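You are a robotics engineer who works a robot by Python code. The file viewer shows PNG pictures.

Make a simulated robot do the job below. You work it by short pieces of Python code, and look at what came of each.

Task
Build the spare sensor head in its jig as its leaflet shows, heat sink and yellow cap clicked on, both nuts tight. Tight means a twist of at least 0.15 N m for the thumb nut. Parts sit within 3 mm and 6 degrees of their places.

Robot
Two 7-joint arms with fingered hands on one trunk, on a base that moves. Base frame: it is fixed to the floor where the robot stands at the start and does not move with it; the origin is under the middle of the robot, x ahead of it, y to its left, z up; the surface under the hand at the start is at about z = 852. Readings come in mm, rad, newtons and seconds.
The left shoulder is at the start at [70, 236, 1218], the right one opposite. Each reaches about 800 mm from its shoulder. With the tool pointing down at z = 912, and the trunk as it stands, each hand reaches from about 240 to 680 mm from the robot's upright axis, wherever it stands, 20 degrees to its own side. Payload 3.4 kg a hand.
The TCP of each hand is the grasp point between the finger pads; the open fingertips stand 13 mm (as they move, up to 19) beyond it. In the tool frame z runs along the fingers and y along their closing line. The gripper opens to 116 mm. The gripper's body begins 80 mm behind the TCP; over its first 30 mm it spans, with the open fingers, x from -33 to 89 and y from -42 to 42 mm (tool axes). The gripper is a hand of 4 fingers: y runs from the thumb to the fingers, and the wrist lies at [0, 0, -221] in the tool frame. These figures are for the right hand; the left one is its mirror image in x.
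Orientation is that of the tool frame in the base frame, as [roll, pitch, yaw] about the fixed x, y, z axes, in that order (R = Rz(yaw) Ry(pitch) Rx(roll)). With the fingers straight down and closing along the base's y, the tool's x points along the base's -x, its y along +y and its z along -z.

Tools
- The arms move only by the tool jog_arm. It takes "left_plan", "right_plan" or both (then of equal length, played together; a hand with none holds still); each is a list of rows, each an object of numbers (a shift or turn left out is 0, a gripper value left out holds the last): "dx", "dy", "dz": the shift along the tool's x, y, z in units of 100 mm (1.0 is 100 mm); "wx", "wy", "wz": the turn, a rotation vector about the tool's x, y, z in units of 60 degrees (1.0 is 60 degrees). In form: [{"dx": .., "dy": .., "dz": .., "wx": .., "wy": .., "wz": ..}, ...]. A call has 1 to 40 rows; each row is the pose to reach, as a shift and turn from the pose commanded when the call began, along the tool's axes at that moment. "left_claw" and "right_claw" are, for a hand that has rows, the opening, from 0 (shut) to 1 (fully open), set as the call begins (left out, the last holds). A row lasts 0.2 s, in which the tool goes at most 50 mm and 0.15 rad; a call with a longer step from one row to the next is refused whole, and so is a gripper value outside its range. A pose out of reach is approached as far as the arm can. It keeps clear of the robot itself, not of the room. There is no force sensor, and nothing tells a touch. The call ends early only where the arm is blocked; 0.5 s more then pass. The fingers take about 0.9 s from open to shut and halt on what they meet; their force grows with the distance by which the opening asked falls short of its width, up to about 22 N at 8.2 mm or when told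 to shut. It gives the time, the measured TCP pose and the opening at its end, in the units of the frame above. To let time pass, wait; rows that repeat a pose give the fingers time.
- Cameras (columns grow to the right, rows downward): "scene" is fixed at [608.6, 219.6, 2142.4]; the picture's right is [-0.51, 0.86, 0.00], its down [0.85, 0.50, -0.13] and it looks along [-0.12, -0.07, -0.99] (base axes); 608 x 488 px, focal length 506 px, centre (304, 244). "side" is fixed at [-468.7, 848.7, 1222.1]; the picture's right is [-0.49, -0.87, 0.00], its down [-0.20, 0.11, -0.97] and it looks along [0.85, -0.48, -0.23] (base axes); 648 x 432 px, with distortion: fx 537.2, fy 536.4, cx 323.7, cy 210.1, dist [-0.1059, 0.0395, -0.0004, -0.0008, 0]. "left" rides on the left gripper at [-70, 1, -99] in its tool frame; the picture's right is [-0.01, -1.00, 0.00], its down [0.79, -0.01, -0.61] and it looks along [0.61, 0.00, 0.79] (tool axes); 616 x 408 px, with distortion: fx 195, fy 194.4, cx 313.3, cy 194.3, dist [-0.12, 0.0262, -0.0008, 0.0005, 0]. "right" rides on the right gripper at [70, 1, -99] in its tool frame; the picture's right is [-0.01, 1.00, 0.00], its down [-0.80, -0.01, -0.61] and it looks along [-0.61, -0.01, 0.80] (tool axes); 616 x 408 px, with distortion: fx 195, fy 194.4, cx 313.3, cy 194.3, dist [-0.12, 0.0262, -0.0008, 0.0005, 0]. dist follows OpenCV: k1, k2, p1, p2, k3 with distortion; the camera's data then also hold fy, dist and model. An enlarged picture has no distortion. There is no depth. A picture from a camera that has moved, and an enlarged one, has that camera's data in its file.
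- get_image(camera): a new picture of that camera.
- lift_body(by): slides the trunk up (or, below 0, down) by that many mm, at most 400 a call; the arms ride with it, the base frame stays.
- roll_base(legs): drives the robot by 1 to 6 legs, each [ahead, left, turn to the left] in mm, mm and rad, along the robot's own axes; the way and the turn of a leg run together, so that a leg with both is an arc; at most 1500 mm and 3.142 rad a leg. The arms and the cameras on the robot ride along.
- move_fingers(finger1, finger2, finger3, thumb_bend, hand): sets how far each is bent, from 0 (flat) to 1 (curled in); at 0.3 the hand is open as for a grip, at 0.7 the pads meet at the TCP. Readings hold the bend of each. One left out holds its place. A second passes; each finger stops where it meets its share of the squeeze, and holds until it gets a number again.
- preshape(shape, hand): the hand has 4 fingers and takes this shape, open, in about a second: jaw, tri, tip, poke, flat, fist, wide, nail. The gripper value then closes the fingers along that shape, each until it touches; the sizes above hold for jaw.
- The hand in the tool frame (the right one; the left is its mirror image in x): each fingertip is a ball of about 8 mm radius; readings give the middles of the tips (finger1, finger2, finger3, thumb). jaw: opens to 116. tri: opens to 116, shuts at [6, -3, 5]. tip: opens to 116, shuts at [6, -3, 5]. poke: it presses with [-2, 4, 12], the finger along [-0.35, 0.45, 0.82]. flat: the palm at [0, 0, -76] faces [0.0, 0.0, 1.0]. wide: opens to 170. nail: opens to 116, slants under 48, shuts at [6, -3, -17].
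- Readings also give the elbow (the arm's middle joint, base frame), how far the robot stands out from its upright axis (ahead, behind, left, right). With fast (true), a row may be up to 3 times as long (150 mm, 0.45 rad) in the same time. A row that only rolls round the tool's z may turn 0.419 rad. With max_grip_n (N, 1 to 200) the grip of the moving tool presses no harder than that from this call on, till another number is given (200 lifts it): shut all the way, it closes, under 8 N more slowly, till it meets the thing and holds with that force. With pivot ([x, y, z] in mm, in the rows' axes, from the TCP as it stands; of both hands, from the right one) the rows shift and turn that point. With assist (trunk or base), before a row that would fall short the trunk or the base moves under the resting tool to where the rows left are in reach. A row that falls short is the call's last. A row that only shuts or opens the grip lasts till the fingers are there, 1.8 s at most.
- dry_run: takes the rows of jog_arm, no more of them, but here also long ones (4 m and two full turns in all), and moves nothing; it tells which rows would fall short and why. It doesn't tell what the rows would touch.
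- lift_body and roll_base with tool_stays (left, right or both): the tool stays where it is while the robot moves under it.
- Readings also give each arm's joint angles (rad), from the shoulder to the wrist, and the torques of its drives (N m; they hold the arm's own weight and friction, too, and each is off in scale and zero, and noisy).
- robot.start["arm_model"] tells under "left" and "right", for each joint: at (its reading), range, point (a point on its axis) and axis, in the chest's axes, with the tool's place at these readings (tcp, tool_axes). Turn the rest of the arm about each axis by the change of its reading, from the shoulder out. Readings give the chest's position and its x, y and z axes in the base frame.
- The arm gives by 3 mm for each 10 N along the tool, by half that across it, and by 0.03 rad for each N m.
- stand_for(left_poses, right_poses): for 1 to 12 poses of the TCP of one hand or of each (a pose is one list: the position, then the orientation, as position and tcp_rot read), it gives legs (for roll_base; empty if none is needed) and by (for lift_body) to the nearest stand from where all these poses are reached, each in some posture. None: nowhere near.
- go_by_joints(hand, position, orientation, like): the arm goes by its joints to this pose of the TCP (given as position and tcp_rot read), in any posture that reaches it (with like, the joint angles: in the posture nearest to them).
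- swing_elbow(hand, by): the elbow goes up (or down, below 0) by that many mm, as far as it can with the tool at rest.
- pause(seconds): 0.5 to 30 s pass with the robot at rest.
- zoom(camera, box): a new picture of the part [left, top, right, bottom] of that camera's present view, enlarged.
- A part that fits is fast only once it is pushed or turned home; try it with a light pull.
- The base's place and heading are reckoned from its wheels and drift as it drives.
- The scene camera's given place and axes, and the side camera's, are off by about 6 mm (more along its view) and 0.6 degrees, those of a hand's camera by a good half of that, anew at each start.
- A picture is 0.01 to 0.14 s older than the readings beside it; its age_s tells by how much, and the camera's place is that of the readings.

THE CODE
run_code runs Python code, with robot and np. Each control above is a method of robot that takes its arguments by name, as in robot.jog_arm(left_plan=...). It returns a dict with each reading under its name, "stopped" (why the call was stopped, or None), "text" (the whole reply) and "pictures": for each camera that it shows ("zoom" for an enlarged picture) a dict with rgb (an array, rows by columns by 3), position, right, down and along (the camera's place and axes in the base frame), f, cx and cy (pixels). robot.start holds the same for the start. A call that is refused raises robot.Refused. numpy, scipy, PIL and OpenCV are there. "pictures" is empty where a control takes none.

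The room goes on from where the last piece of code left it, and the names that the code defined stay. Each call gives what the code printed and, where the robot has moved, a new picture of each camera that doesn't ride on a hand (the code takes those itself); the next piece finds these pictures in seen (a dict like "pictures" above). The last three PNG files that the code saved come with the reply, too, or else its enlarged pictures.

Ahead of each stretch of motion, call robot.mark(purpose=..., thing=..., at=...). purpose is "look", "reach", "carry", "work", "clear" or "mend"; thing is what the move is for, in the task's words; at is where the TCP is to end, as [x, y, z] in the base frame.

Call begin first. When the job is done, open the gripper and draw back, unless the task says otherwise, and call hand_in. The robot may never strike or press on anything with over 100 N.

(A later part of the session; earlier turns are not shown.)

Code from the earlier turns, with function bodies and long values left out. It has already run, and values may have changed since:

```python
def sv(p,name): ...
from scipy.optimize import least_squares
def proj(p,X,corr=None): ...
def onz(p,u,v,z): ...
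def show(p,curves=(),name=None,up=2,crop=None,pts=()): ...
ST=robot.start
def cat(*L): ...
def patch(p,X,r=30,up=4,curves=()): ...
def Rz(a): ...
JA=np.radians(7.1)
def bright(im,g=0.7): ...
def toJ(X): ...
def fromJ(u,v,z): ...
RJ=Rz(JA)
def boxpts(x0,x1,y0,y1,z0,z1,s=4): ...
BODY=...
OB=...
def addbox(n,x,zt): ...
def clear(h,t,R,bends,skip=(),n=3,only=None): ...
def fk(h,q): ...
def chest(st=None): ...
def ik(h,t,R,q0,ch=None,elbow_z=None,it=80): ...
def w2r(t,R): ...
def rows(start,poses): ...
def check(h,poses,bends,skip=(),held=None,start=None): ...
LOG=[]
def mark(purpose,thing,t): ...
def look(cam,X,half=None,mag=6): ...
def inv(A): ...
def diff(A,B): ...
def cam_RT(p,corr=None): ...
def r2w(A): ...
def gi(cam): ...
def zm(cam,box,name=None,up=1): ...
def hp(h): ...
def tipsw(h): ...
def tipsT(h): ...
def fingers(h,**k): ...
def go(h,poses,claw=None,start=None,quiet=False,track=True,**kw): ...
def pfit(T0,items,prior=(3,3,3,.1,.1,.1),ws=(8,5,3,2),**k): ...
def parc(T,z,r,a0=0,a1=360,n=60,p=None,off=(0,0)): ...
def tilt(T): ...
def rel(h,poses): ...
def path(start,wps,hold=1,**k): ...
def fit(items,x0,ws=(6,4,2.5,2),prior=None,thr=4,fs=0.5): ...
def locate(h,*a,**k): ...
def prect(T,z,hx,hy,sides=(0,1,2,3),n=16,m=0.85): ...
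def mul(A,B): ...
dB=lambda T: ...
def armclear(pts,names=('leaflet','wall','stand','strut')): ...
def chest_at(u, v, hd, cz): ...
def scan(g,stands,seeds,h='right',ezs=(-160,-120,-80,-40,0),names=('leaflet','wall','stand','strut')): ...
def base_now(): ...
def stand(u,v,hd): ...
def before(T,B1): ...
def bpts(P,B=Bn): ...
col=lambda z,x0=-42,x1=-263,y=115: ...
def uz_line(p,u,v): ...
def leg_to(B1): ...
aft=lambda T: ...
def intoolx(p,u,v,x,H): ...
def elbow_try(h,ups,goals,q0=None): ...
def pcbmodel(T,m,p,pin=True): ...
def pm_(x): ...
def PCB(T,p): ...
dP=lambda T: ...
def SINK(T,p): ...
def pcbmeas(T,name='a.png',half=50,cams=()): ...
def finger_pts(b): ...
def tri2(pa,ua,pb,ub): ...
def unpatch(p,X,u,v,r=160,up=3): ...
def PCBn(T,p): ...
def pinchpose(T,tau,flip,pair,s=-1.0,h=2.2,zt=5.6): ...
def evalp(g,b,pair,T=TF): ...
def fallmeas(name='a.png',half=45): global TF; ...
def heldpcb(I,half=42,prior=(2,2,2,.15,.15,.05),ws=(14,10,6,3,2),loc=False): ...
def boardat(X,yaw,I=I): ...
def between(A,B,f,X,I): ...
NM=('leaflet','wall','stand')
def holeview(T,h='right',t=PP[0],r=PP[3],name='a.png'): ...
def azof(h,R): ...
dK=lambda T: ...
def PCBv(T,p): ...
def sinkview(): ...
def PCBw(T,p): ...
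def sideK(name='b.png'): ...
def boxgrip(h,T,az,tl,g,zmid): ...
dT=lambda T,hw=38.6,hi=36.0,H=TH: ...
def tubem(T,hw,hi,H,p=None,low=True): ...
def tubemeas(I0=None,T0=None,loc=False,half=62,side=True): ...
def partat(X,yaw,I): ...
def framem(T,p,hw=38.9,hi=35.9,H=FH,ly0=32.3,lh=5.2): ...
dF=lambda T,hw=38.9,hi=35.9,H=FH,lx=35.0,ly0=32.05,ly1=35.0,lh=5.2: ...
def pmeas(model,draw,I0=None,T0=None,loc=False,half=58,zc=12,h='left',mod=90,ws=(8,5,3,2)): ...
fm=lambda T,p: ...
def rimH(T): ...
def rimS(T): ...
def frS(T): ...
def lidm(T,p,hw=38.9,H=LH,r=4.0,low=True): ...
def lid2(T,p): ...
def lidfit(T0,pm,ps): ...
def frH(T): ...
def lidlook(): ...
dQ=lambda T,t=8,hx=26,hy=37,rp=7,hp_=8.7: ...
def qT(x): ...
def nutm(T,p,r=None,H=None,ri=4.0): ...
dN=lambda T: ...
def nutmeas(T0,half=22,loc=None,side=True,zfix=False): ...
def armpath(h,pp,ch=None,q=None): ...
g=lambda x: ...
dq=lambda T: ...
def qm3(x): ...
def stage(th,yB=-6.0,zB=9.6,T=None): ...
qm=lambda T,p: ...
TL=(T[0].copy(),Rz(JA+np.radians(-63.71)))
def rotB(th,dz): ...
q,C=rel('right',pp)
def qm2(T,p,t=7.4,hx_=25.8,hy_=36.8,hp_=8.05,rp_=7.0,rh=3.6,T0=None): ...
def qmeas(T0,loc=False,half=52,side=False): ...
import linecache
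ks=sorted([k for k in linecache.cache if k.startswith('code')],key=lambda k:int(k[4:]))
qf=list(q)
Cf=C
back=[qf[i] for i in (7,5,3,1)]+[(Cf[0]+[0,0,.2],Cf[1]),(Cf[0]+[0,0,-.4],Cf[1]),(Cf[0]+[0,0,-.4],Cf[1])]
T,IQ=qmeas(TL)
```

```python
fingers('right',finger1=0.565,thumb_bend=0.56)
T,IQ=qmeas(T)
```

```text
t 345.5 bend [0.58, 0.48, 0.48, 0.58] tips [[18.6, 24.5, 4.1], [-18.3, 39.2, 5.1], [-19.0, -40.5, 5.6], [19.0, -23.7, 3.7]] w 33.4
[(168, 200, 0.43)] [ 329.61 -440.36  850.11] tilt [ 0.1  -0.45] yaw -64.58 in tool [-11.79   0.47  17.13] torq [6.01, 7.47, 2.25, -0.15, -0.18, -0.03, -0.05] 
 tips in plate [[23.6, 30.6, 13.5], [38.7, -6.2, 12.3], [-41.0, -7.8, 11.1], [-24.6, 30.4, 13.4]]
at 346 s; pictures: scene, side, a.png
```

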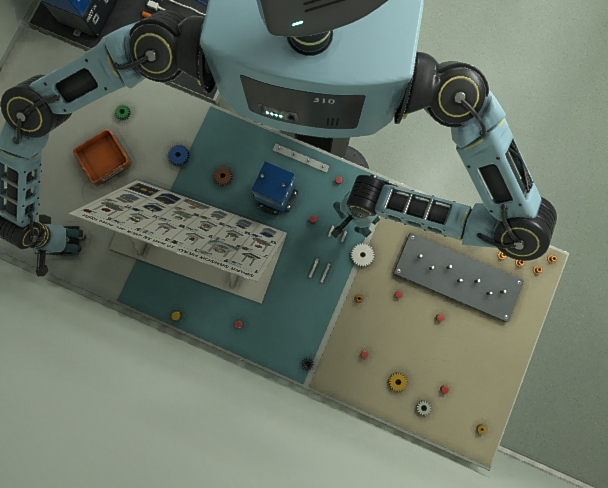

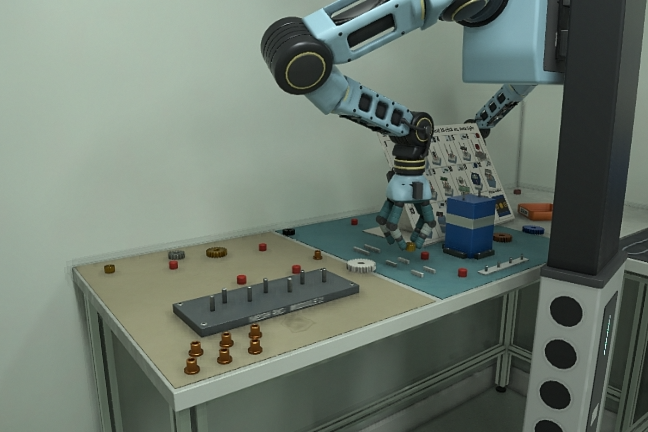

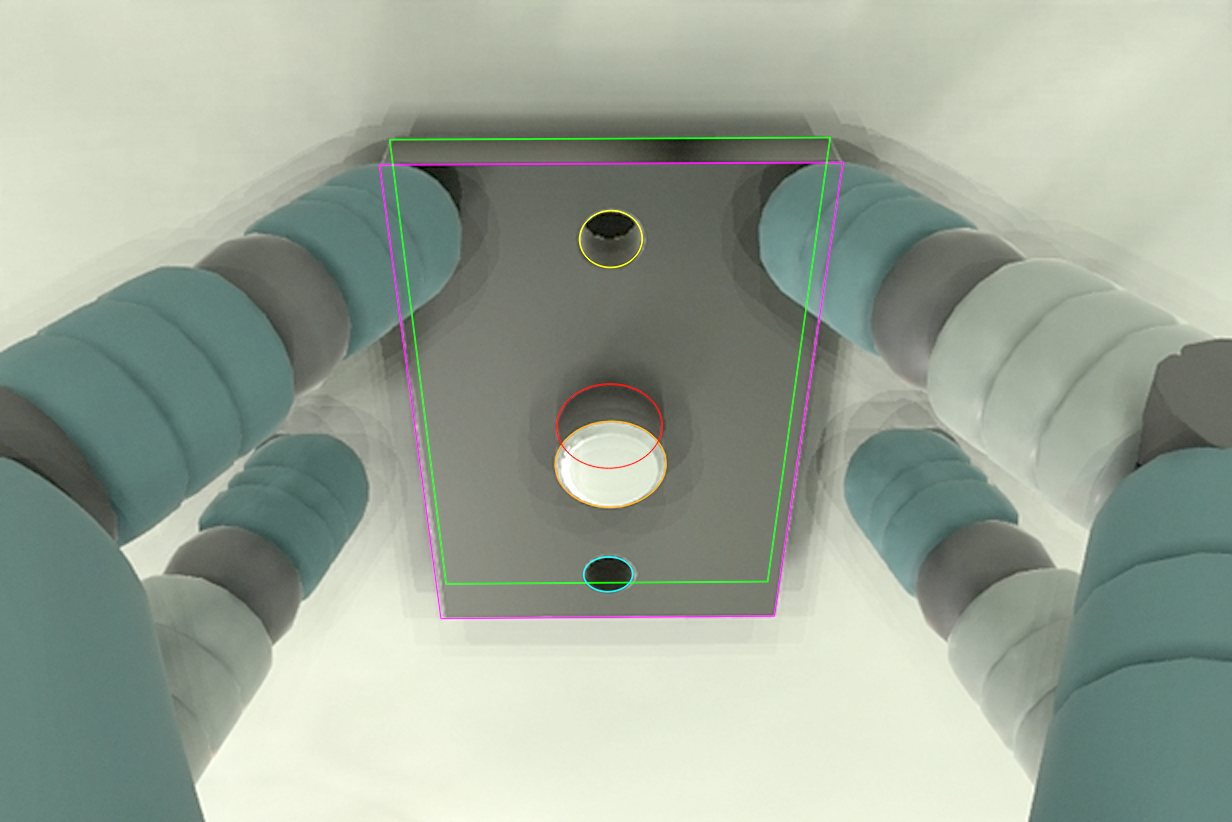

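```python
tl=tipsw('left'); c=tl.mean(0)
p=look('side',c,half=18) if False else None
f=gi('side'); u=np.array(proj(f,c)).ravel(); print(u)
p=zm('side',[int(u[0]-36),int(u[1]-32),int(u[0]+36),int(u[1]+16)])
def sph(p,X,R):
    o=cam_RT(p)[1]; d=(X-o)/np.linalg.norm(X-o); a=np.cross(d,[0,0,1.]); 
    if np.linalg.norm(a)<.1: a=np.cross(d,[1.,0,0])
    a/=np.linalg.norm(a); b=np.cross(d,a); t=np.linspace(0,2*np.pi,60)[:,None]; return X+R*(np.cos(t)*a+np.sin(t)*b)
im=show(p,[]); print(im.shape); sv(bright(im),'a.png')
pm=qmeas.P; im=show(pm,[sph(pm,X,8) for X in tipsw('right')]).astype(float); sv(np.clip((im/255)**0.6*290,0,255).astype(np.uint8),'b.png')
for h,p_,s in LOG[-14:]:
    if h=='right': print(s['time_s'],toJ(p_[0]),s['right_position'],s['right_joint torques'],s['right_bend'])
print(ST['right_position'])
```

```text
[406.48 242.21]
(872, 1296, 3)
313.5 [ 364.27 -399.16  863.63] [793.6, -358.0, 863.5] [8.43, 6.0, 3.38, -0.96, -0.2, 0.0, -0.05] [0.41, 0.41, 0.42, 0.41]
314.4 [ 364.48 -398.41  860.48] [795.9, -358.3, 862.0] [6.46, 5.16, 2.49, -0.39, -0.12, 0.18, -0.17] [0.41, 0.41, 0.41, 0.41]
317.5 [ 365.16 -398.37  868.82] [794.7, -358.3, 868.0] [9.69, 7.04, 3.65, -0.77, -0.24, 0.14, -0.04] [0.4, 0.42, 0.5, 0.52]
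319.6 [ 324.92 -445.92  872.19] [760.6, -412.4, 873.0] [8.0, 7.96, 3.38, -0.9, -0.24, 0.12, -0.02] [0.4, 0.42, 0.5, 0.52]
328.1 [  -2.22    8.04 1017.03] [380.2, -0.8, 1016.4] [5.69, 0.97, 3.18, 4.89, -0.1, 0.0, -0.11] [0.5, 0.55, 0.55, 0.6]
334.7 [ 329.59 -437.19  955.72] [764.5, -403.2, 957.6] [7.81, 7.92, 3.95, -0.3, -0.19, 0.06, -0.07] [0.48, 0.48, 0.48, 0.48]
337.6 [ 340.26 -436.49  864.9 ] [775.6, -400.0, 867.0] [7.43, 7.74, 3.54, -0.81, -0.19, -0.04, -0.06] [0.48, 0.48, 0.48, 0.48]
338.0 [ 340.45 -436.46  864.35] [775.6, -400.2, 866.8] [7.68, 8.61, 3.03, -0.87, -0.07, -0.01, -0.07] [0.48, 0.48, 0.48, 0.48]
341.9 [ 337.17 -438.12  873.01] [771.5, -403.5, 873.9] [4.98, 11.02, 3.91, -0.63, 0.01, -0.11, -0.1] [0.54, 0.48, 0.48, 0.53]
344.3 [ 340.58 -436.48  864.23] [775.3, -401.0, 865.6] [8.12, 8.01, 3.31, -0.82, -0.22, 0.08, -0.06] [0.49, 0.48, 0.48, 0.48]
[773.4, -399.4, 867.9]
at 346 s; pictures: a.png, b.png
```

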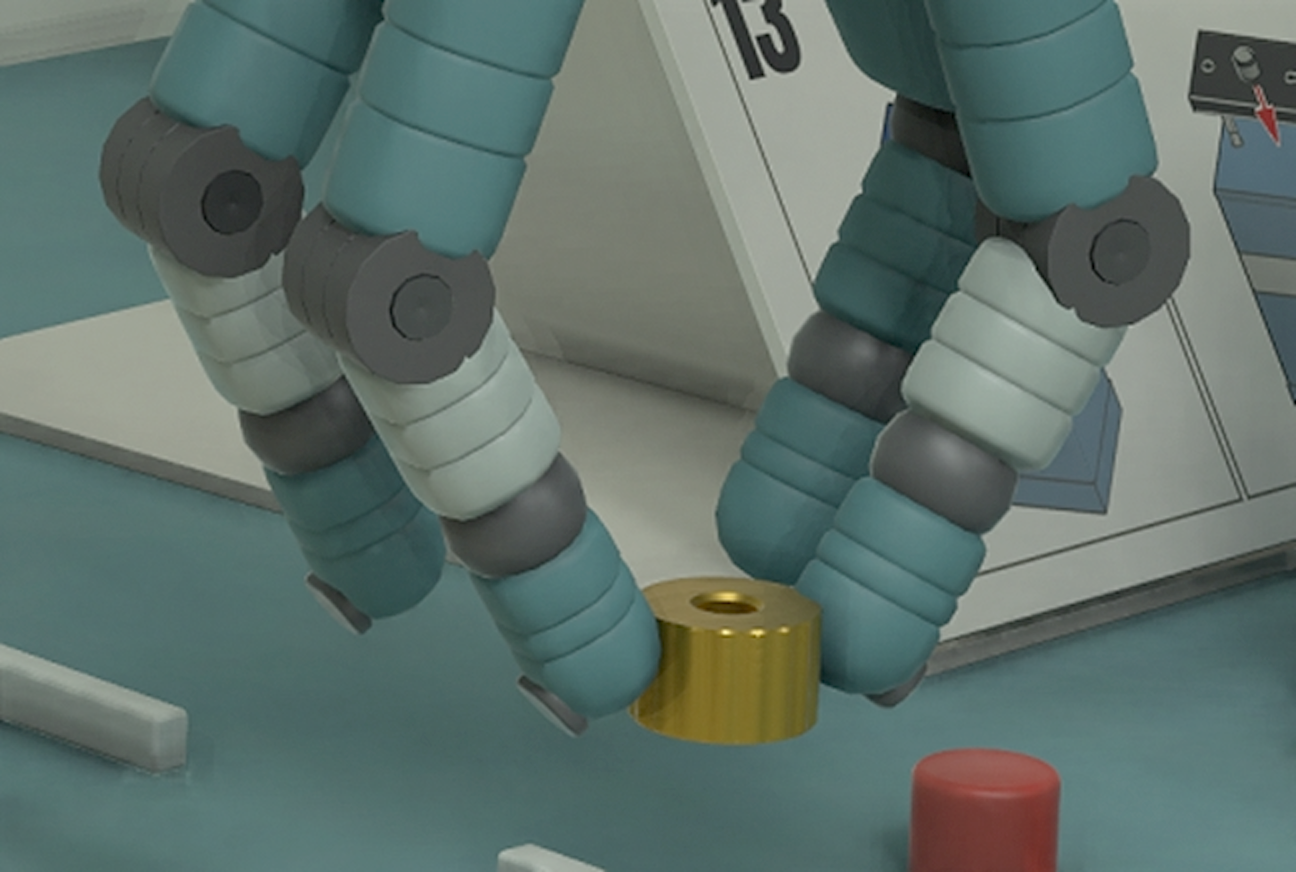

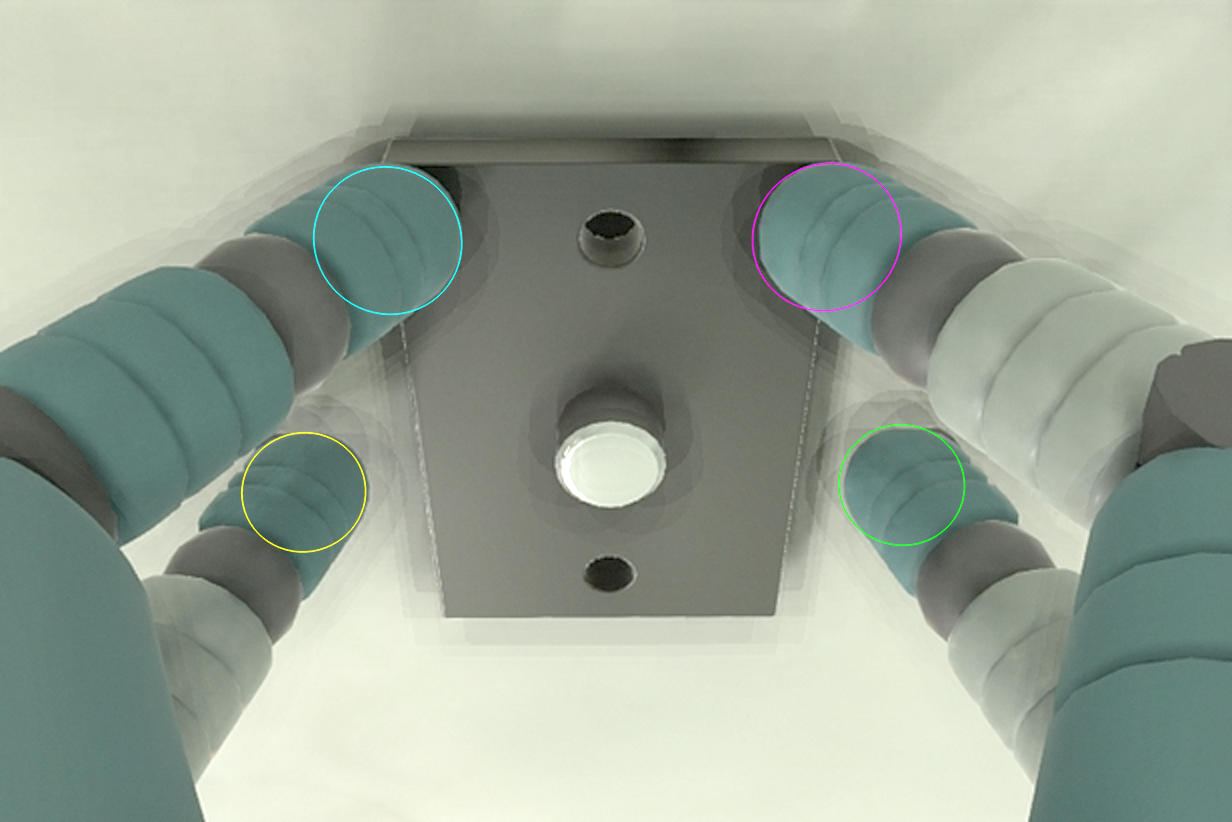

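```python
fingers('right',finger1=0.62,thumb_bend=0.62)
T,IQ=qmeas(T)
```

```text
t 346.9 bend [0.59, 0.48, 0.48, 0.59] tips [[18.7, 23.4, 5.7], [-18.3, 39.2, 5.1], [-19.0, -40.5, 5.6], [20.7, -18.3, 0.9]] w 26.3
[(158, 200, 0.44)] [ 330.6  -442.95  849.49] tilt [ 0.17 -0.38] yaw -63.20 in tool [-12.73  -0.6   18.8 ] torq [2.69, 4.56, 0.38, 2.1, 0.33, 1.09, -0.06] 
 tips in plate [[24.2, 30.9, 14.0], [39.5, -6.4, 14.3], [-40.2, -5.8, 12.4], [-17.5, 33.4, 18.1]]
at 347 s; pictures: scene, side, a.png
```

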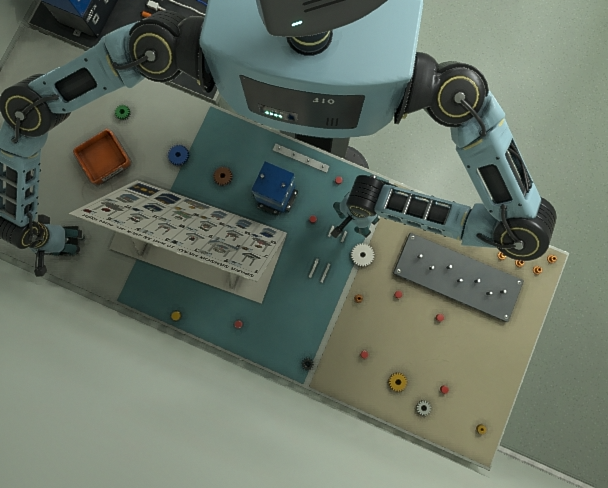

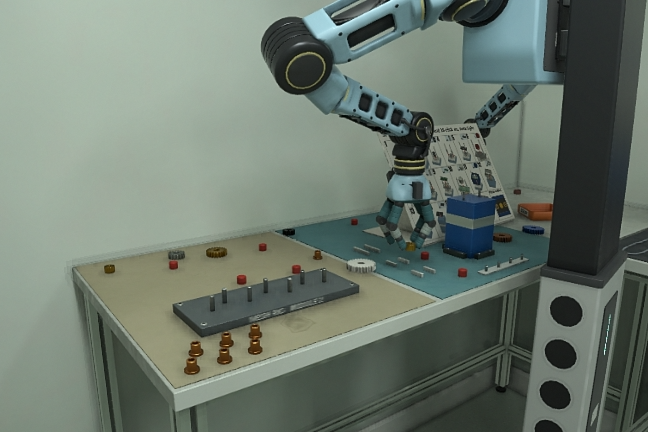

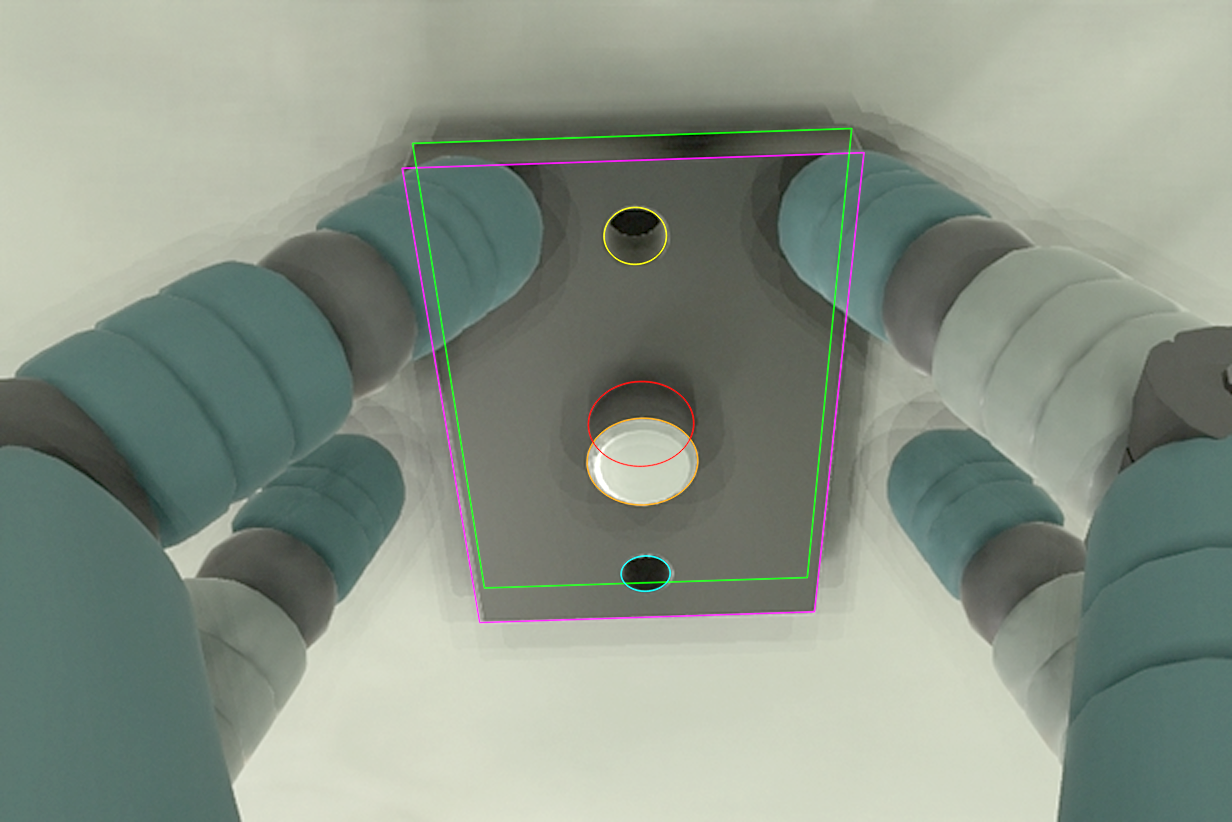

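```python
fingers('right',finger1=0.48,thumb_bend=0.48)
T,IQ=qmeas(T)
am=robot.start['arm_model']; print(am['right'])
qq,e,pts=ik('right',*w2r(*hp('right')),np.array(ST['right_joint angles']),None); print([toJ(r2w((p,np.eye(3)))[0]).round(0) for p in pts])
```

```text
t 348.4 bend [0.46, 0.48, 0.48, 0.47] tips [[18.4, 42.2, 5.8], [-18.3, 39.2, 5.1], [-19.0, -40.5, 5.6], [17.8, -39.5, 5.2]] w 67.8
[(176, 200, 0.41)] [ 331.43 -443.01  850.41] tilt [-0.21  0.01] yaw -63.11 in tool [-10.68   1.84  14.18] torq [7.81, 7.91, 3.73, -0.59, -0.06, 0.05, -0.08] 
 tips in plate [[40.8, 28.5, 8.3], [37.3, -8.1, 9.0], [-42.4, -7.7, 8.7], [-40.9, 29.1, 9.1]]
{'at': [1.75039, 0.18483, -1.06465, 1.92161, -1.19066, 1.99858, -2.84558], 'range': [[-1.15192, 2.96706], [-0.40143, 2.56563], [-2.56563, 2.56563], [0.03491, 2.51327], [-2.86234, 2.86234], [-2.00713, 2.00713], [-3.00197, 3.00197]], 'point': [[67.9, -171.0, 0.0], [67.9, -237.9, -0.1], [147.2, -253.0, 14.4], [334.4, -263.6, 62.8], [335.3, -175.6, 112.9], [280.4, 4.0, 198.6], [280.5, 4.0, 143.6]], 'axis': [[0.0, -1.0, -0.0015], [0.1803, 0.0014, -0.9836], [0.9669, -0.184, 0.1769], [-0.2453, -0.4778, 0.8435], [-0.2659, 0.8699, 0.4154], [-0.9567, -0.2909, -0.0032], [0.0028, 0.0016, -1.0]], 'slides': [False, False, False, False, False, False, False], 'tcp': [281.0, 4.3, -22.8], 'tool_axes': [[-1.0, 0.0008, -0.0028], [0.0008, 1.0, 0.0016], [0.0028, 0.0016, -1.0]]}
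[array([ -64., -126., 1380.]), array([ -48., -191., 1380.]), array([  -5., -256., 1356.]), array([ 110., -393., 1282.]), array([ 185., -426., 1222.]), array([ 340., -437., 1086.]), array([ 340., -437., 1031.])]
at 348 s; pictures: scene, side, a.png
```

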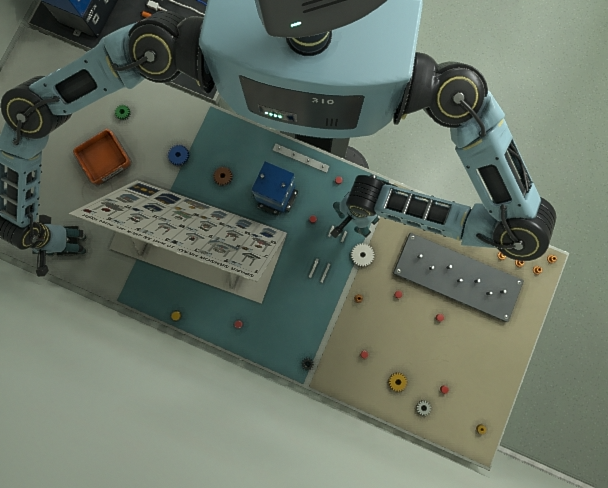

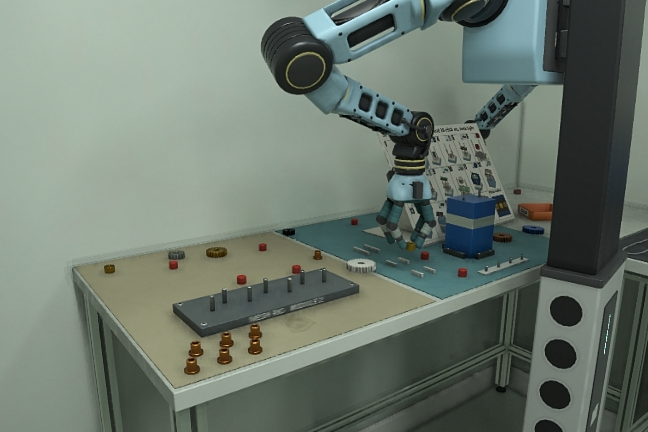

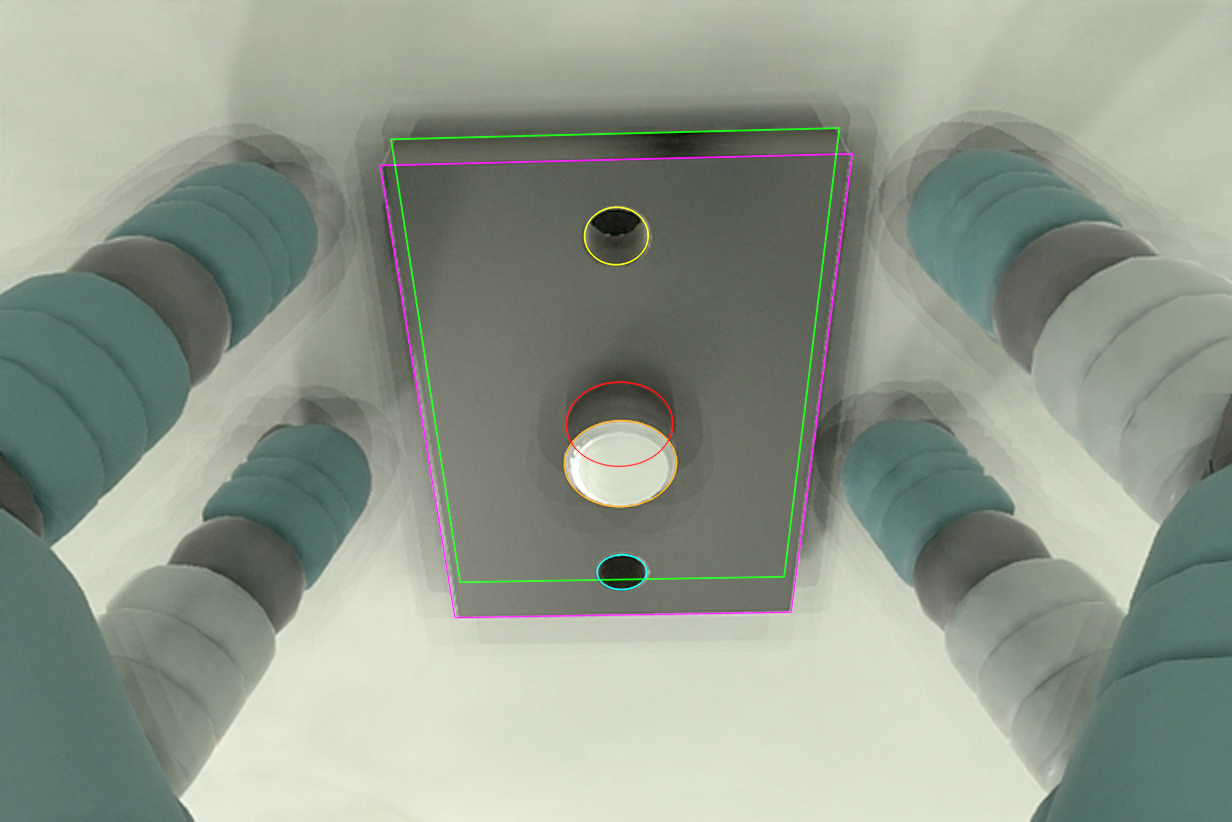

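```python
TL=(np.r_[T[0][:2],850.2],Rz(JA+np.radians(-63.11)))
H=hp('right')
def stg(th,yB,zB): return stage(th,yB,zB,TL)
pp=[stg(th,-7.8+7.8*th/65,9.0+4*np.sin(np.pi*min(th,64)/65)) for th in np.arange(5,66,5)]
q,C=rel('right',pp)
print(robot.dry_run(right_plan=rows(C,q))['text'][:700])
qq=np.array(ST['right_joint angles'])
for p in pp:
    qq,e,pts=ik('right',*w2r(*p),qq,None); print(qq.round(2),round(e,1),toJ(r2w((pts[3],np.eye(3)))[0]).round(0),min(armclear(pts,NM)))
G=stg(65,0,7.1); print(toJ(G[0]),clear('right',*G,[.48]*4,skip=('plate',),n=5))
print(NM,[ (k,round(float(f(np.array([G[0]+G[1]@[0,0,-221]]))[0]))) for k,f in OB.items() if f(np.array([G[0]+G[1]@[0,0,-221]]))[0]<200])
```

```text
right hand would fall short: row 10, 11, 12, 13 (row 10: joint 7 at its end (1 is at the shoulder); short by 1.0 mm and 0.07 rad; another posture of the arm reaches the last pose; with assist the robot looks for a place from which the rows are in reach)
right fingertips at the last pose, as now bent (base frame): [[804.0, -433.0, 895.0], [789.0, -441.0, 860.0], [745.0, -374.0, 860.0], [758.0, -366.0, 894.0]]
[ 0.78  1.19 -1.54  0.96 -1.31  0.76 -2.15] 0.0 [  99. -404. 1288.] (54, 'leaflet')
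[ 0.73  1.24 -1.52  1.03 -1.24  0.66 -2.2 ] 0.0 [  87. -414. 1295.] (63, 'leaflet')
[ 0.67  1.29 -1.48  1.08 -1.13  0.56 -2.3 ] 0.0 [  77. -422. 1299.] (73, 'leaflet')
[ 0.58  1.32 -1.43  1.11 -0.97  0.47 -2.45] 0.0 [  67. -428. 1302.] (82, 'leaflet')
[ 0.47  1.34 -1.34  1.12 -0.74  0.41 -2.68] 0.0 [  59. -432. 1303.] (91, 'leaflet')
[ 0.32  1.35 -1.21  1.13 -0.47  0.37 -2.96] 0.0 [  50. -435. 1300.] (99, 'leaflet')
[-0.17  1.24 -0.54  1.11 -0.65  0.43 -2.98] 0.0 [  18. -436. 1274.] (107, 'leaflet')
[-0.35  1.04 -0.11  1.08 -0.92  0.54 -2.98] 0.0 [ -14. -424. 1238.] (113, 'leaflet')
[-0.31  0.74  0.33  1.03 -1.36  0.78 -2.98] 1.9 [ -36. -383. 1184.] (114, 'leaflet')
[-0.2   0.55  0.6   0.97 -1.56  0.96 -2.98] 15.2 [ -31. -348. 1155.] (110, 'leaflet')
[-0.13  0.5   0.72  0.88 -1.57  1.04 -2.98] 29.7 [ -21. -335. 1147.] (109, 'leaflet')
[-0.05  0.48  0.83  0.76 -1.57  1.12 -2.98] 44.2 [  -7. -329. 1146.] (107, 'leaflet')
[ 0.03  0.5   0.93  0.58 -1.57  1.2  -2.98] 59.8 [  12. -331. 1151.] (106, 'leaflet')
[ 334.39 -441.51  876.72] [(-2.7, 'table', [-19.0, 40.0, 5.0]), (65.0, 'stand', [-19.0, -40.0, 5.0]), (70.2, 'wall', [19.0, 40.0, 5.0]), (112.2, 'leaflet', [33.0, -42.0, -119.0]), (150.1, 'o14', [0.0, 0.0, -221.0])]
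('leaflet', 'wall', 'stand') [('table', 118), ('leaflet', 187), ('plate', 193)]
at 348 s; pictures: scene, side
```

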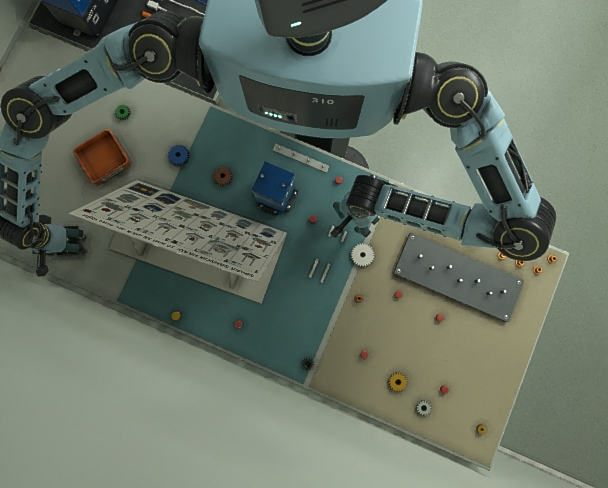

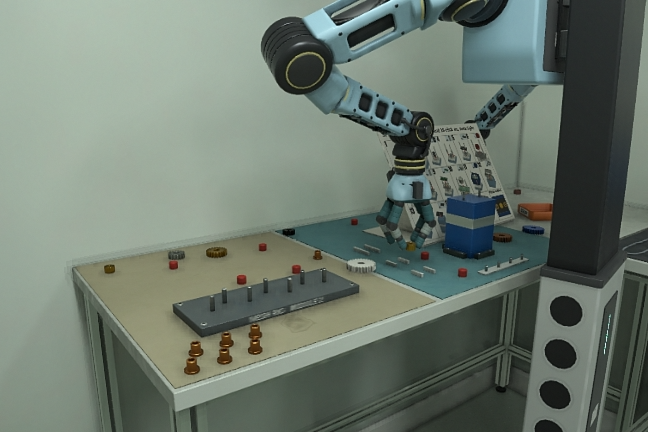

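```python
q0=np.array(ST['right_joint angles'])
for ez in (1340,1300,1260,1220,1180):
    s=q0.copy(); s[4]=-2.0; s[5]=-0.9; s[6]=-1.5
    qq,e,pts=ik('right',*w2r(*G),s,None,elbow_z=ez); print(ez,qq.round(2),round(e,1),toJ(r2w((pts[3],np.eye(3)))[0]).round(0),min(armclear(pts,NM)))
for k in OB:
    if k.startswith('o'): 
        g=np.array([[ (u,v) for v in range(-700,800,10)] for u in range(-160,430,10)]).reshape(-1,2); P=np.array([fromJ(u,v,855) for u,v in g]); d=OB[k](P); m=d<0
        if m.any(): print(k,g[m].min(0),g[m].max(0),round(1200-OB[k](np.array([fromJ(*g[m].mean(0),1200)]))[0]))
```

```text
1340 [ 0.52  1.02 -2.17  0.62 -1.72 -1.15 -1.04] 2.8 [  70. -388. 1229.] (120, 'leaflet')
1300 [ 0.51  1.01 -2.16  0.6  -1.73 -1.15 -1.03] 1.9 [  69. -387. 1227.] (120, 'leaflet')
1260 [ 0.5   1.   -2.15  0.58 -1.73 -1.16 -1.02] 1.0 [  68. -386. 1224.] (119, 'leaflet')
1220 [ 0.3   1.02 -1.62  0.56 -2.11 -1.07 -0.98] 0.0 [  50. -392. 1219.] (123, 'leaflet')
1180 [-0.08  0.86 -0.36  0.5  -2.84 -1.   -0.73] 103.5 [  11. -383. 1192.] (131, 'leaflet')
o0 [-100  140] [-90 140] 866
o1 [ 20 110] [ 30 120] 866
o2 [340  50] [350  60] 866
o3 [110 390] [120 390] 866
o4 [290 370] [290 370] 866
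o5 [130 510] [130 510] 866
o6 [290 580] [290 590] 866
o7 [ 40 240] [ 90 290] 864
o8 [350 240] [380 260] 864
o9 [300 450] [340 490] 864
o10 [340 540] [360 570] 864
o11 [160 300] [170 310] 869
o12 [ -10 -160] [  30 -120] 864
o13 [ -10 -300] [  30 -250] 864
o14 [ -50 -480] [ -20 -450] 864
at 348 s; pictures: none, as the robot has not moved
```

```python
p=look('scene',fromJ(140,-495,870),half=50)
f=gi('scene'); X=fromJ(140,-495,870); p=look('scene',X,half=50)
box=np.array([fromJ(u,v,885) for u,v in ((80,-430),(200,-430),(200,-560),(80,-560),(80,-430))])
sv(bright(show(p,[box])),'a.png'); pT=p
print(BODY.shape, BODY[:,2].min(), np.unique(BODY[:,3]))
print(BODY[BODY[:,2]<-125].round(0).tolist()[:30])
```

```text
(2097, 4) -221.0 [-0. 32. 50. 62.]
[[33.0, -7.0, -126.0, 0.0], [33.0, -2.0, -126.0, 0.0], [33.0, 2.0, -126.0, 0.0], [33.0, 7.0, -126.0, 0.0], [37.0, -7.0, -126.0, 0.0], [37.0, -2.0, -126.0, 0.0], [37.0, 2.0, -126.0, 0.0], [37.0, 7.0, -126.0, 0.0], [41.0, -7.0, -126.0, 0.0], [41.0, -2.0, -126.0, 0.0], [41.0, 2.0, -126.0, 0.0], [41.0, 7.0, -126.0, 0.0], [45.0, -7.0, -126.0, 0.0], [45.0, -2.0, -126.0, 0.0], [45.0, 2.0, -126.0, 0.0], [45.0, 7.0, -126.0, 0.0], [50.0, -7.0, -126.0, 0.0], [50.0, -2.0, -126.0, 0.0], [50.0, 2.0, -126.0, 0.0], [50.0, 7.0, -126.0, 0.0], [54.0, -7.0, -126.0, 0.0], [54.0, -2.0, -126.0, 0.0], [54.0, 2.0, -126.0, 0.0], [54.0, 7.0, -126.0, 0.0], [58.0, -7.0, -126.0, 0.0], [58.0, -2.0, -126.0, 0.0], [58.0, 2.0, -126.0, 0.0], [58.0, 7.0, -126.0, 0.0], [62.0, -7.0, -126.0, 0.0], [62.0, -2.0, -126.0, 0.0]]
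at 348 s; pictures: a.png
```

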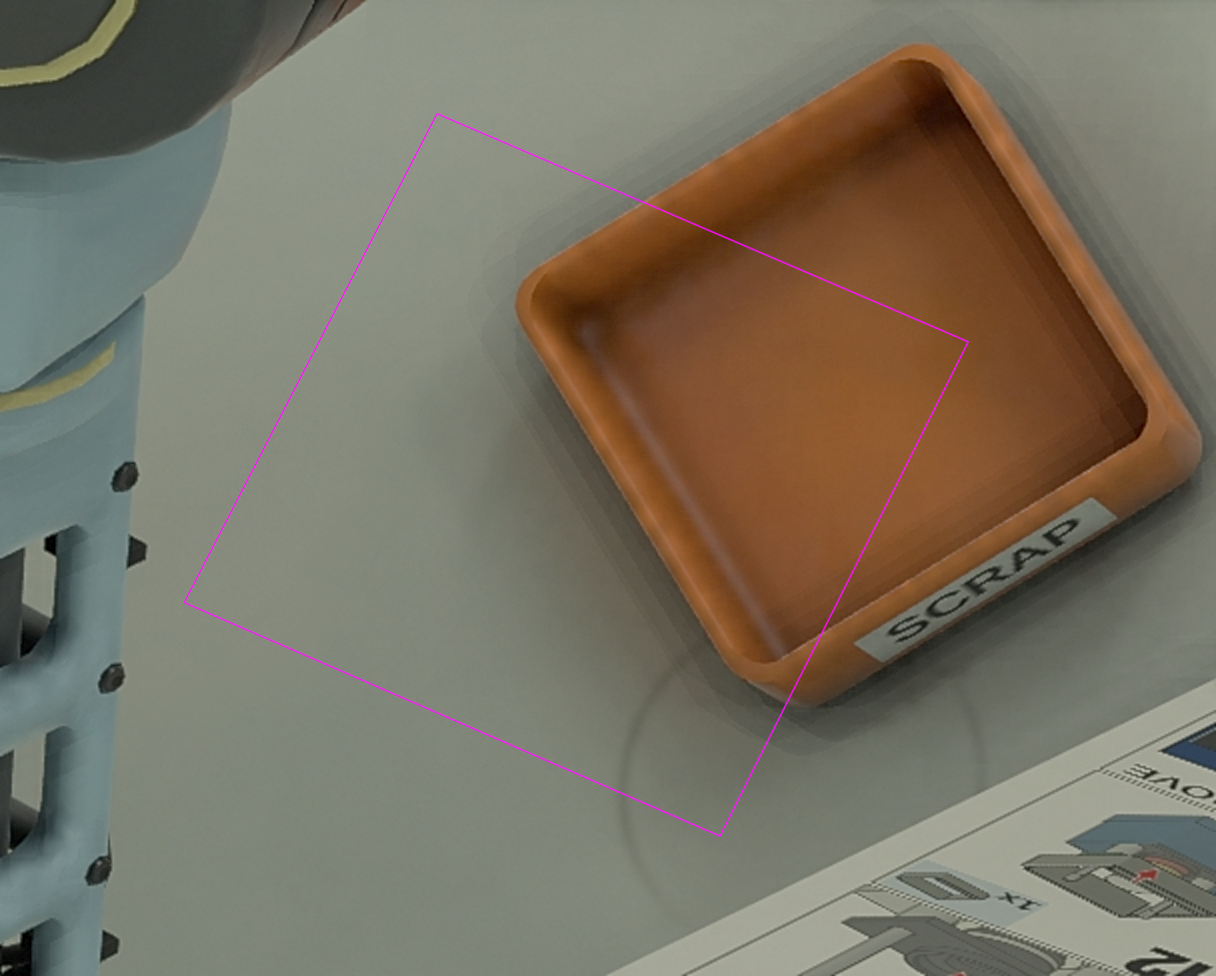

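```python
cs=np.array([onz(pT,x/2,y/2,886) for x,y in ((503,295),(925,30),(1182,415),(757,690))]); print([toJ(c).round(0) for c in cs])
c=cs.mean(0); d=cs[1]-cs[0]; addbox('tray',[c[0],c[1],0,np.arctan2(d[1],d[0]),np.linalg.norm(d)/2+2,np.linalg.norm(cs[2]-cs[1])/2+2],890)
print(clear('right',*G,[.48]*4,skip=('plate','table'),n=4))
def jpath(q0,q1,n,lift_=30,Bs=None,Be=None,ez0=None):
    out=[]; qq=q0.copy(); c,Cx=chest()
    for s in np.linspace(0,1,n+1)[1:]:
        e=s*s*(3-2*s)*.5+s*.5; qi=q0+(q1-q0)*e
        X=Bs+(Be-Bs)*e+np.array([0,0,lift_*np.sin(np.pi*e)**.7])+RJ@[-10,-25,0]*np.sin(np.pi*e)
        Xr=w2r(X,np.eye(3))[0]
        def res(x):
            p,Rq,pts,ax=fk('right',np.r_[x,qi[4:]]); return np.r_[(Cx@(p+Rq@[-19,0,5.2])+c-Xr),(x-qi[:4])*[5,5,30,5]]
        x=least_squares(res,qq[:4]).x; qq=np.r_[x,qi[4:]]; p,Rq,pts,ax=fk('right',qq)
        out.append((r2w((Cx@p+c,Cx@Rq)),qq.copy()))
    return out
q0m=ik('right',*w2r(*H),q0,None)[0]
Gp=stg(65,0,14)
s=q0.copy(); s[4:]=[-2.0,-0.9,-1.5]; q1=ik('right',*w2r(*Gp),s,None,elbow_z=1228)[0]; print(q1)
J=jpath(q0m,q1,16,Bs=H[0]+H[1]@[-19,0,5.2],Be=Gp[0]+Gp[1]@[-19,0,5.2])
pp=[j[0] for j in J]; pp[-1]=Gp; pp.append(Gp)
for (t,R),qq in J: print(toJ(t).round(0),qq.round(2),(RJ.T@R[:,2]).round(2),clear('right',t,R,[.48]*4,n=2))
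q,C=rel('right',pp)
print(robot.dry_run(right_plan=rows(C,q))['text'][:700])
print(max(np.linalg.norm(diff(a,b)[3:]) for a,b in zip(pp[1:],pp[:-1])))
```

```text
[array([ 111., -527.,  886.]), array([  21., -469.,  886.]), array([  77., -379.,  886.]), array([ 168., -436.,  886.])]
[(27.0, 'tray', [0.0, 0.0, -221.0]), (65.0, 'stand', [-19.0, -40.0, 5.0]), (70.2, 'wall', [19.0, 40.0, 5.0]), (112.2, 'leaflet', [33.0, -42.0, -119.0])]
[ 0.18  1.07 -1.35  0.64 -2.29 -1.01 -0.97]
[ 339. -439.  872.] [ 0.81  1.2  -1.56  1.01 -1.4   0.78 -2.05] [ 0.06  0.   -1.  ] [(5.1, 'table', [-19.0, -40.0, 5.0]), (7.8, 'plate', [-19.0, -40.0, 5.0])]
[ 337. -443.  879.] [ 0.79  1.27 -1.55  1.11 -1.44  0.69 -2.  ] [ 0.12 -0.01 -0.99] [(7.9, 'plate', [-19.0, -40.0, 5.0]), (9.1, 'table', [-19.0, -40.0, 5.0])]
[ 336. -447.  885.] [ 0.75  1.34 -1.54  1.21 -1.49  0.59 -1.94] [ 0.2  -0.01 -0.98] [(8.9, 'plate', [-19.0, -40.0, 5.0]), (12.6, 'table', [-19.0, -40.0, 5.0])]
[ 334. -451.  891.] [ 0.7   1.4  -1.53  1.3  -1.55  0.47 -1.87] [ 0.28 -0.02 -0.96] [(10.7, 'plate', [-19.0, -40.0, 5.0]), (15.7, 'table', [-19.0, -40.0, 5.0])]
[ 332. -455.  896.] [ 0.64  1.45 -1.51  1.36 -1.61  0.34 -1.79] [ 0.36 -0.01 -0.93] [(13.1, 'plate', [-19.0, -40.0, 5.0]), (18.5, 'table', [-19.0, -40.0, 5.0])]
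[ 330. -458.  901.] [ 0.57  1.49 -1.49  1.4  -1.68  0.21 -1.71] [ 0.44 -0.   -0.9 ] [(15.4, 'plate', [-19.0, -40.0, 5.0]), (20.9, 'table', [-19.0, -40.0, 5.0])]
[ 329. -461.  904.] [ 0.5   1.52 -1.48  1.42 -1.75  0.07 -1.62] [ 0.51  0.02 -0.86] [(17.2, 'plate', [-19.0, -40.0, 5.0]), (22.7, 'table', [-19.0, -40.0, 5.0])]
[ 328. -462.  906.] [ 0.43  1.52 -1.46  1.41 -1.82 -0.08 -1.53] [ 0.58  0.05 -0.81] [(18.4, 'plate', [-19.0, -40.0, 5.0]), (23.9, 'table', [-19.0, -40.0, 5.0])]
[ 328. -461.  907.] [ 0.36  1.51 -1.44  1.38 -1.9  -0.22 -1.45] [ 0.64  0.1  -0.76] [(18.7, 'plate', [-19.0, -40.0, 5.0]), (24.2, 'table', [-19.0, -40.0, 5.0])]
[ 328. -460.  907.] [ 0.3   1.48 -1.43  1.32 -1.97 -0.36 -1.36] [ 0.69  0.15 -0.71] [(18.3, 'plate', [-19.0, -40.0, 5.0]), (23.8, 'table', [-19.0, -40.0, 5.0])]
[ 329. -457.  905.] [ 0.25  1.44 -1.41  1.24 -2.04 -0.5  -1.28] [ 0.73  0.21 -0.65] [(17.1, 'plate', [-19.0, -40.0, 5.0]), (22.6, 'table', [-19.0, -40.0, 5.0])]
[ 330. -454.  902.] [ 0.22  1.38 -1.4   1.14 -2.1  -0.63 -1.2 ] [ 0.76  0.27 -0.6 ] [(15.3, 'plate', [-19.0, -40.0, 5.0]), (20.5, 'table', [-19.0, -40.0, 5.0])]
[ 331. -451.  899.] [ 0.19  1.31 -1.38  1.03 -2.16 -0.75 -1.13] [ 0.78  0.32 -0.54] [(13.3, 'plate', [-19.0, -40.0, 5.0]), (17.8, 'table', [-19.0, -40.0, 5.0])]
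[ 332. -447.  895.] [ 0.18  1.23 -1.37  0.9  -2.21 -0.85 -1.07] [ 0.79  0.36 -0.49] [(11.4, 'plate', [-19.0, -40.0, 5.0]), (14.4, 'table', [-19.0, -40.0, 5.0])]
[ 333. -444.  890.] [ 0.18  1.15 -1.36  0.77 -2.25 -0.94 -1.01] [ 0.8   0.39 -0.45] [(9.6, 'plate', [-19.0, -40.0, 5.0]), (10.3, 'table', [-19.0, -40.0, 5.0])]
[ 334. -442.  884.] [ 0.18  1.07 -1.35  0.64 -2.29 -1.01 -0.97] [ 0.81  0.41 -0.42] [(4.2, 'table', [-19.0, -40.0, 5.0]), (7.3, 'plate', [-19.0, 40.0, 5.0])]
every row is in reach
right fingertips at the last pose, as now bent (base frame): [[804.0, -433.0, 899.0], [789.0, -441.0, 865.0], [745.0, -374.0, 865.0], [758.0, -366.0, 899.0]]
0.09096395598553582
at 348 s; pictures: scene, side
```

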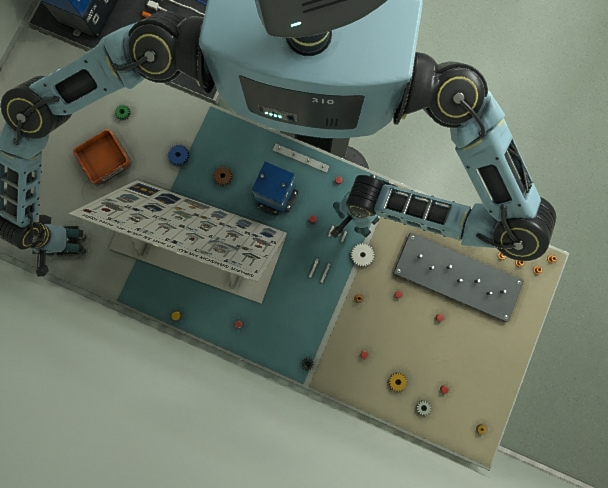

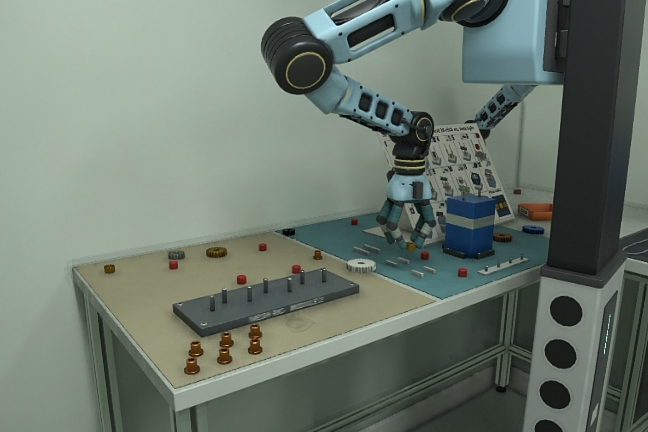

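```python
IQe=mul(inv(G),TL); print(IQe[0])
qp=boxpts(-26,26,-37,37,0,7.4)[:,:3]; heldQ=IQe[0]+qp@IQe[1].T
def wq_(I): return [partat(fromJ(235,-478,935),-55,I),partat(fromJ(105,-440,955),-32,I),partat(fromJ(40,-310,980),-10,I),partat(fromJ(5,-130,1012),0,I),partat(fromJ(-.7,.6,1008),0,I)]
st=(G[0]+[0,0,60],G[1]); pc=path(st,wq_(IQe)+[partat(fromJ(-.7,.6,976),0,IQe)],v=40,w=0.12)
c,Cx=chest(); ch=(c+[0,0,48],Cx); qq=q1.copy()
for p_ in pc[::1]:
    qq,e,pts=ik('right',*w2r(*p_),qq,ch); print(toJ(p_[0]).round(0),qq.round(2),round(e,1),toJ(r2w((pts[3],np.eye(3)))[0]).round(0),min(armclear(pts,NM)))
print(check('right',pc[:-3],[.48,.54,.54,.48],skip=('plate',),held=heldQ,start=st))
print(clear('right',*pc[-1],[.48,.54,.54,.48],n=5))
```

```text
[-25.43   0.     8.2 ]
[ 329. -444.  938.] [ 0.16  1.12 -1.34  0.71 -2.27 -1.01 -0.99] 0.0 [  36. -410. 1285.] (150, 'leaflet')
[ 311. -450.  943.] [ 0.12  1.15 -1.35  0.73 -2.26 -1.05 -1.01] 0.0 [  30. -416. 1291.] (166, 'leaflet')
[ 282. -460.  950.] [ 0.05  1.19 -1.36  0.74 -2.25 -1.14 -1.02] 0.0 [  22. -424. 1299.] (191, 'leaflet')
[ 246. -470.  959.] [-0.03  1.22 -1.37  0.74 -2.24 -1.25 -1.05] 0.0 [  13. -430. 1307.] (220, 'leaflet')
[ 209. -467.  966.] [-0.09  1.25 -1.39  0.76 -2.26 -1.35 -1.1 ] 0.0 [   6. -435. 1313.] (242, 'leaflet')
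[ 172. -457.  972.] [-0.14  1.28 -1.42  0.79 -2.3  -1.44 -1.18] 0.0 [   1. -439. 1321.] (259, 'leaflet')
[ 136. -444.  977.] [-0.18  1.31 -1.45  0.84 -2.35 -1.5  -1.27] 0.0 [  -2. -443. 1329.] (272, 'leaflet')
[ 106. -424.  983.] [-0.2   1.36 -1.47  0.96 -2.41 -1.5  -1.37] 0.0 [  -0. -448. 1343.] (277, 'leaflet')
[  85. -394.  990.] [-0.2   1.43 -1.49  1.12 -2.49 -1.45 -1.47] 0.0 [   5. -452. 1362.] (267, 'leaflet')
[  68. -360.  996.] [-0.18  1.5  -1.49  1.29 -2.57 -1.36 -1.54] 0.0 [  10. -455. 1380.] (250, 'leaflet')
[  51. -325. 1003.] [-0.17  1.56 -1.48  1.45 -2.65 -1.26 -1.6 ] 0.0 [  14. -457. 1395.] (232, 'leaflet')
[  39. -289. 1010.] [-0.16  1.6  -1.47  1.61 -2.71 -1.15 -1.63] 0.0 [  17. -457. 1406.] (214, 'leaflet')
[  30. -252. 1016.] [-0.15  1.63 -1.46  1.75 -2.73 -1.03 -1.66] 0.0 [  18. -457. 1415.] (199, 'leaflet')
[  22. -214. 1023.] [-0.14  1.64 -1.44  1.88 -2.75 -0.91 -1.68] 0.0 [  19. -457. 1418.] (189, 'leaflet')
[  15. -176. 1030.] [-0.12  1.64 -1.43  2.   -2.77 -0.78 -1.7 ] 0.0 [  20. -457. 1417.] (184, 'leaflet')
[   8. -138. 1035.] [-0.11  1.61 -1.41  2.1  -2.78 -0.65 -1.7 ] 0.0 [  20. -457. 1410.] (184, 'leaflet')
[   4. -100. 1037.] [-0.1   1.55 -1.39  2.17 -2.77 -0.51 -1.72] 0.0 [  18. -455. 1393.] (183, 'leaflet')
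[   2.  -61. 1036.] [-0.08  1.46 -1.37  2.22 -2.73 -0.37 -1.76] 0.0 [  16. -451. 1368.] (182, 'leaflet')
[   0.  -22. 1035.] [-0.09  1.34 -1.34  2.24 -2.66 -0.24 -1.83] 0.0 [  12. -444. 1338.] (180, 'leaflet')
[  -1.    3. 1028.] [-0.1   1.24 -1.31  2.22 -2.64 -0.16 -1.87] 0.0 [   7. -434. 1313.] (176, 'leaflet')
[  -1.    4. 1009.] [-0.06  1.2  -1.36  2.14 -2.67 -0.19 -1.84] 0.0 [   9. -428. 1301.] (166, 'leaflet')
[  -1.    4. 1003.] [-0.05  1.18 -1.37  2.11 -2.68 -0.2  -1.83] 0.0 [   9. -426. 1297.] (163, 'leaflet')
[  -1.    4. 1003.] [-0.05  1.18 -1.37  2.11 -2.68 -0.2  -1.83] 0.0 [   9. -426. 1297.] (163, 'leaflet')
[(5.1, 'held:rodL', 19), (5.1, 'held:rodR', 19), (23.9, 'tubeJ', 19, [-19.0, 31.0, 5.0]), (24.8, 'held:tubeJ', 19), (26.4, 'rodR', 18, [-19.0, -31.0, 5.0]), (32.2, 'rodL', 19, [-19.0, 31.0, 5.0])]
[(-1.2, 'tubeJ', [-19.0, 31.0, 5.0]), (19.5, 'sink', [-19.0, 31.0, 5.0]), (28.2, 'rodR', [-19.0, 38.0, -10.0]), (30.0, 'rodL', [-19.0, 31.0, 5.0]), (34.1, 'pin', [-19.0, 31.0, 5.0])]
at 348 s; pictures: none, as the robot has not moved
```

```python
mark('mend','black top plate',G[0])
go('right',q,start=C)
T,IQ=qmeas(TL,half=60)
```

```text
right 17 rows t=352.1 at [ 335.18 -440.76  884.62] err [0.31 0.53 1.21] mm [0.01 0.16 0.27] deg grip 65.4 elbow [  58. -394. 1233.] chest 1381.6 q [ 0.38  1.07 -1.8   0.63 -1.99 -1.09 -1.01]
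[(183, 200, 0.4)] [ 330.61 -443.17  851.15] tilt [-0.09  0.  ] yaw -62.92 in tool [-32.48   0.18   9.63] torq [3.63, 11.53, 1.28, -2.21, 0.29, -0.66, -0.09] 
 tips in plate [[40.3, 17.2, 48.4], [39.1, 2.0, 14.6], [-40.6, 2.1, 14.1], [-39.5, 17.5, 47.5]]
at 352 s; pictures: scene, side, a.png
```

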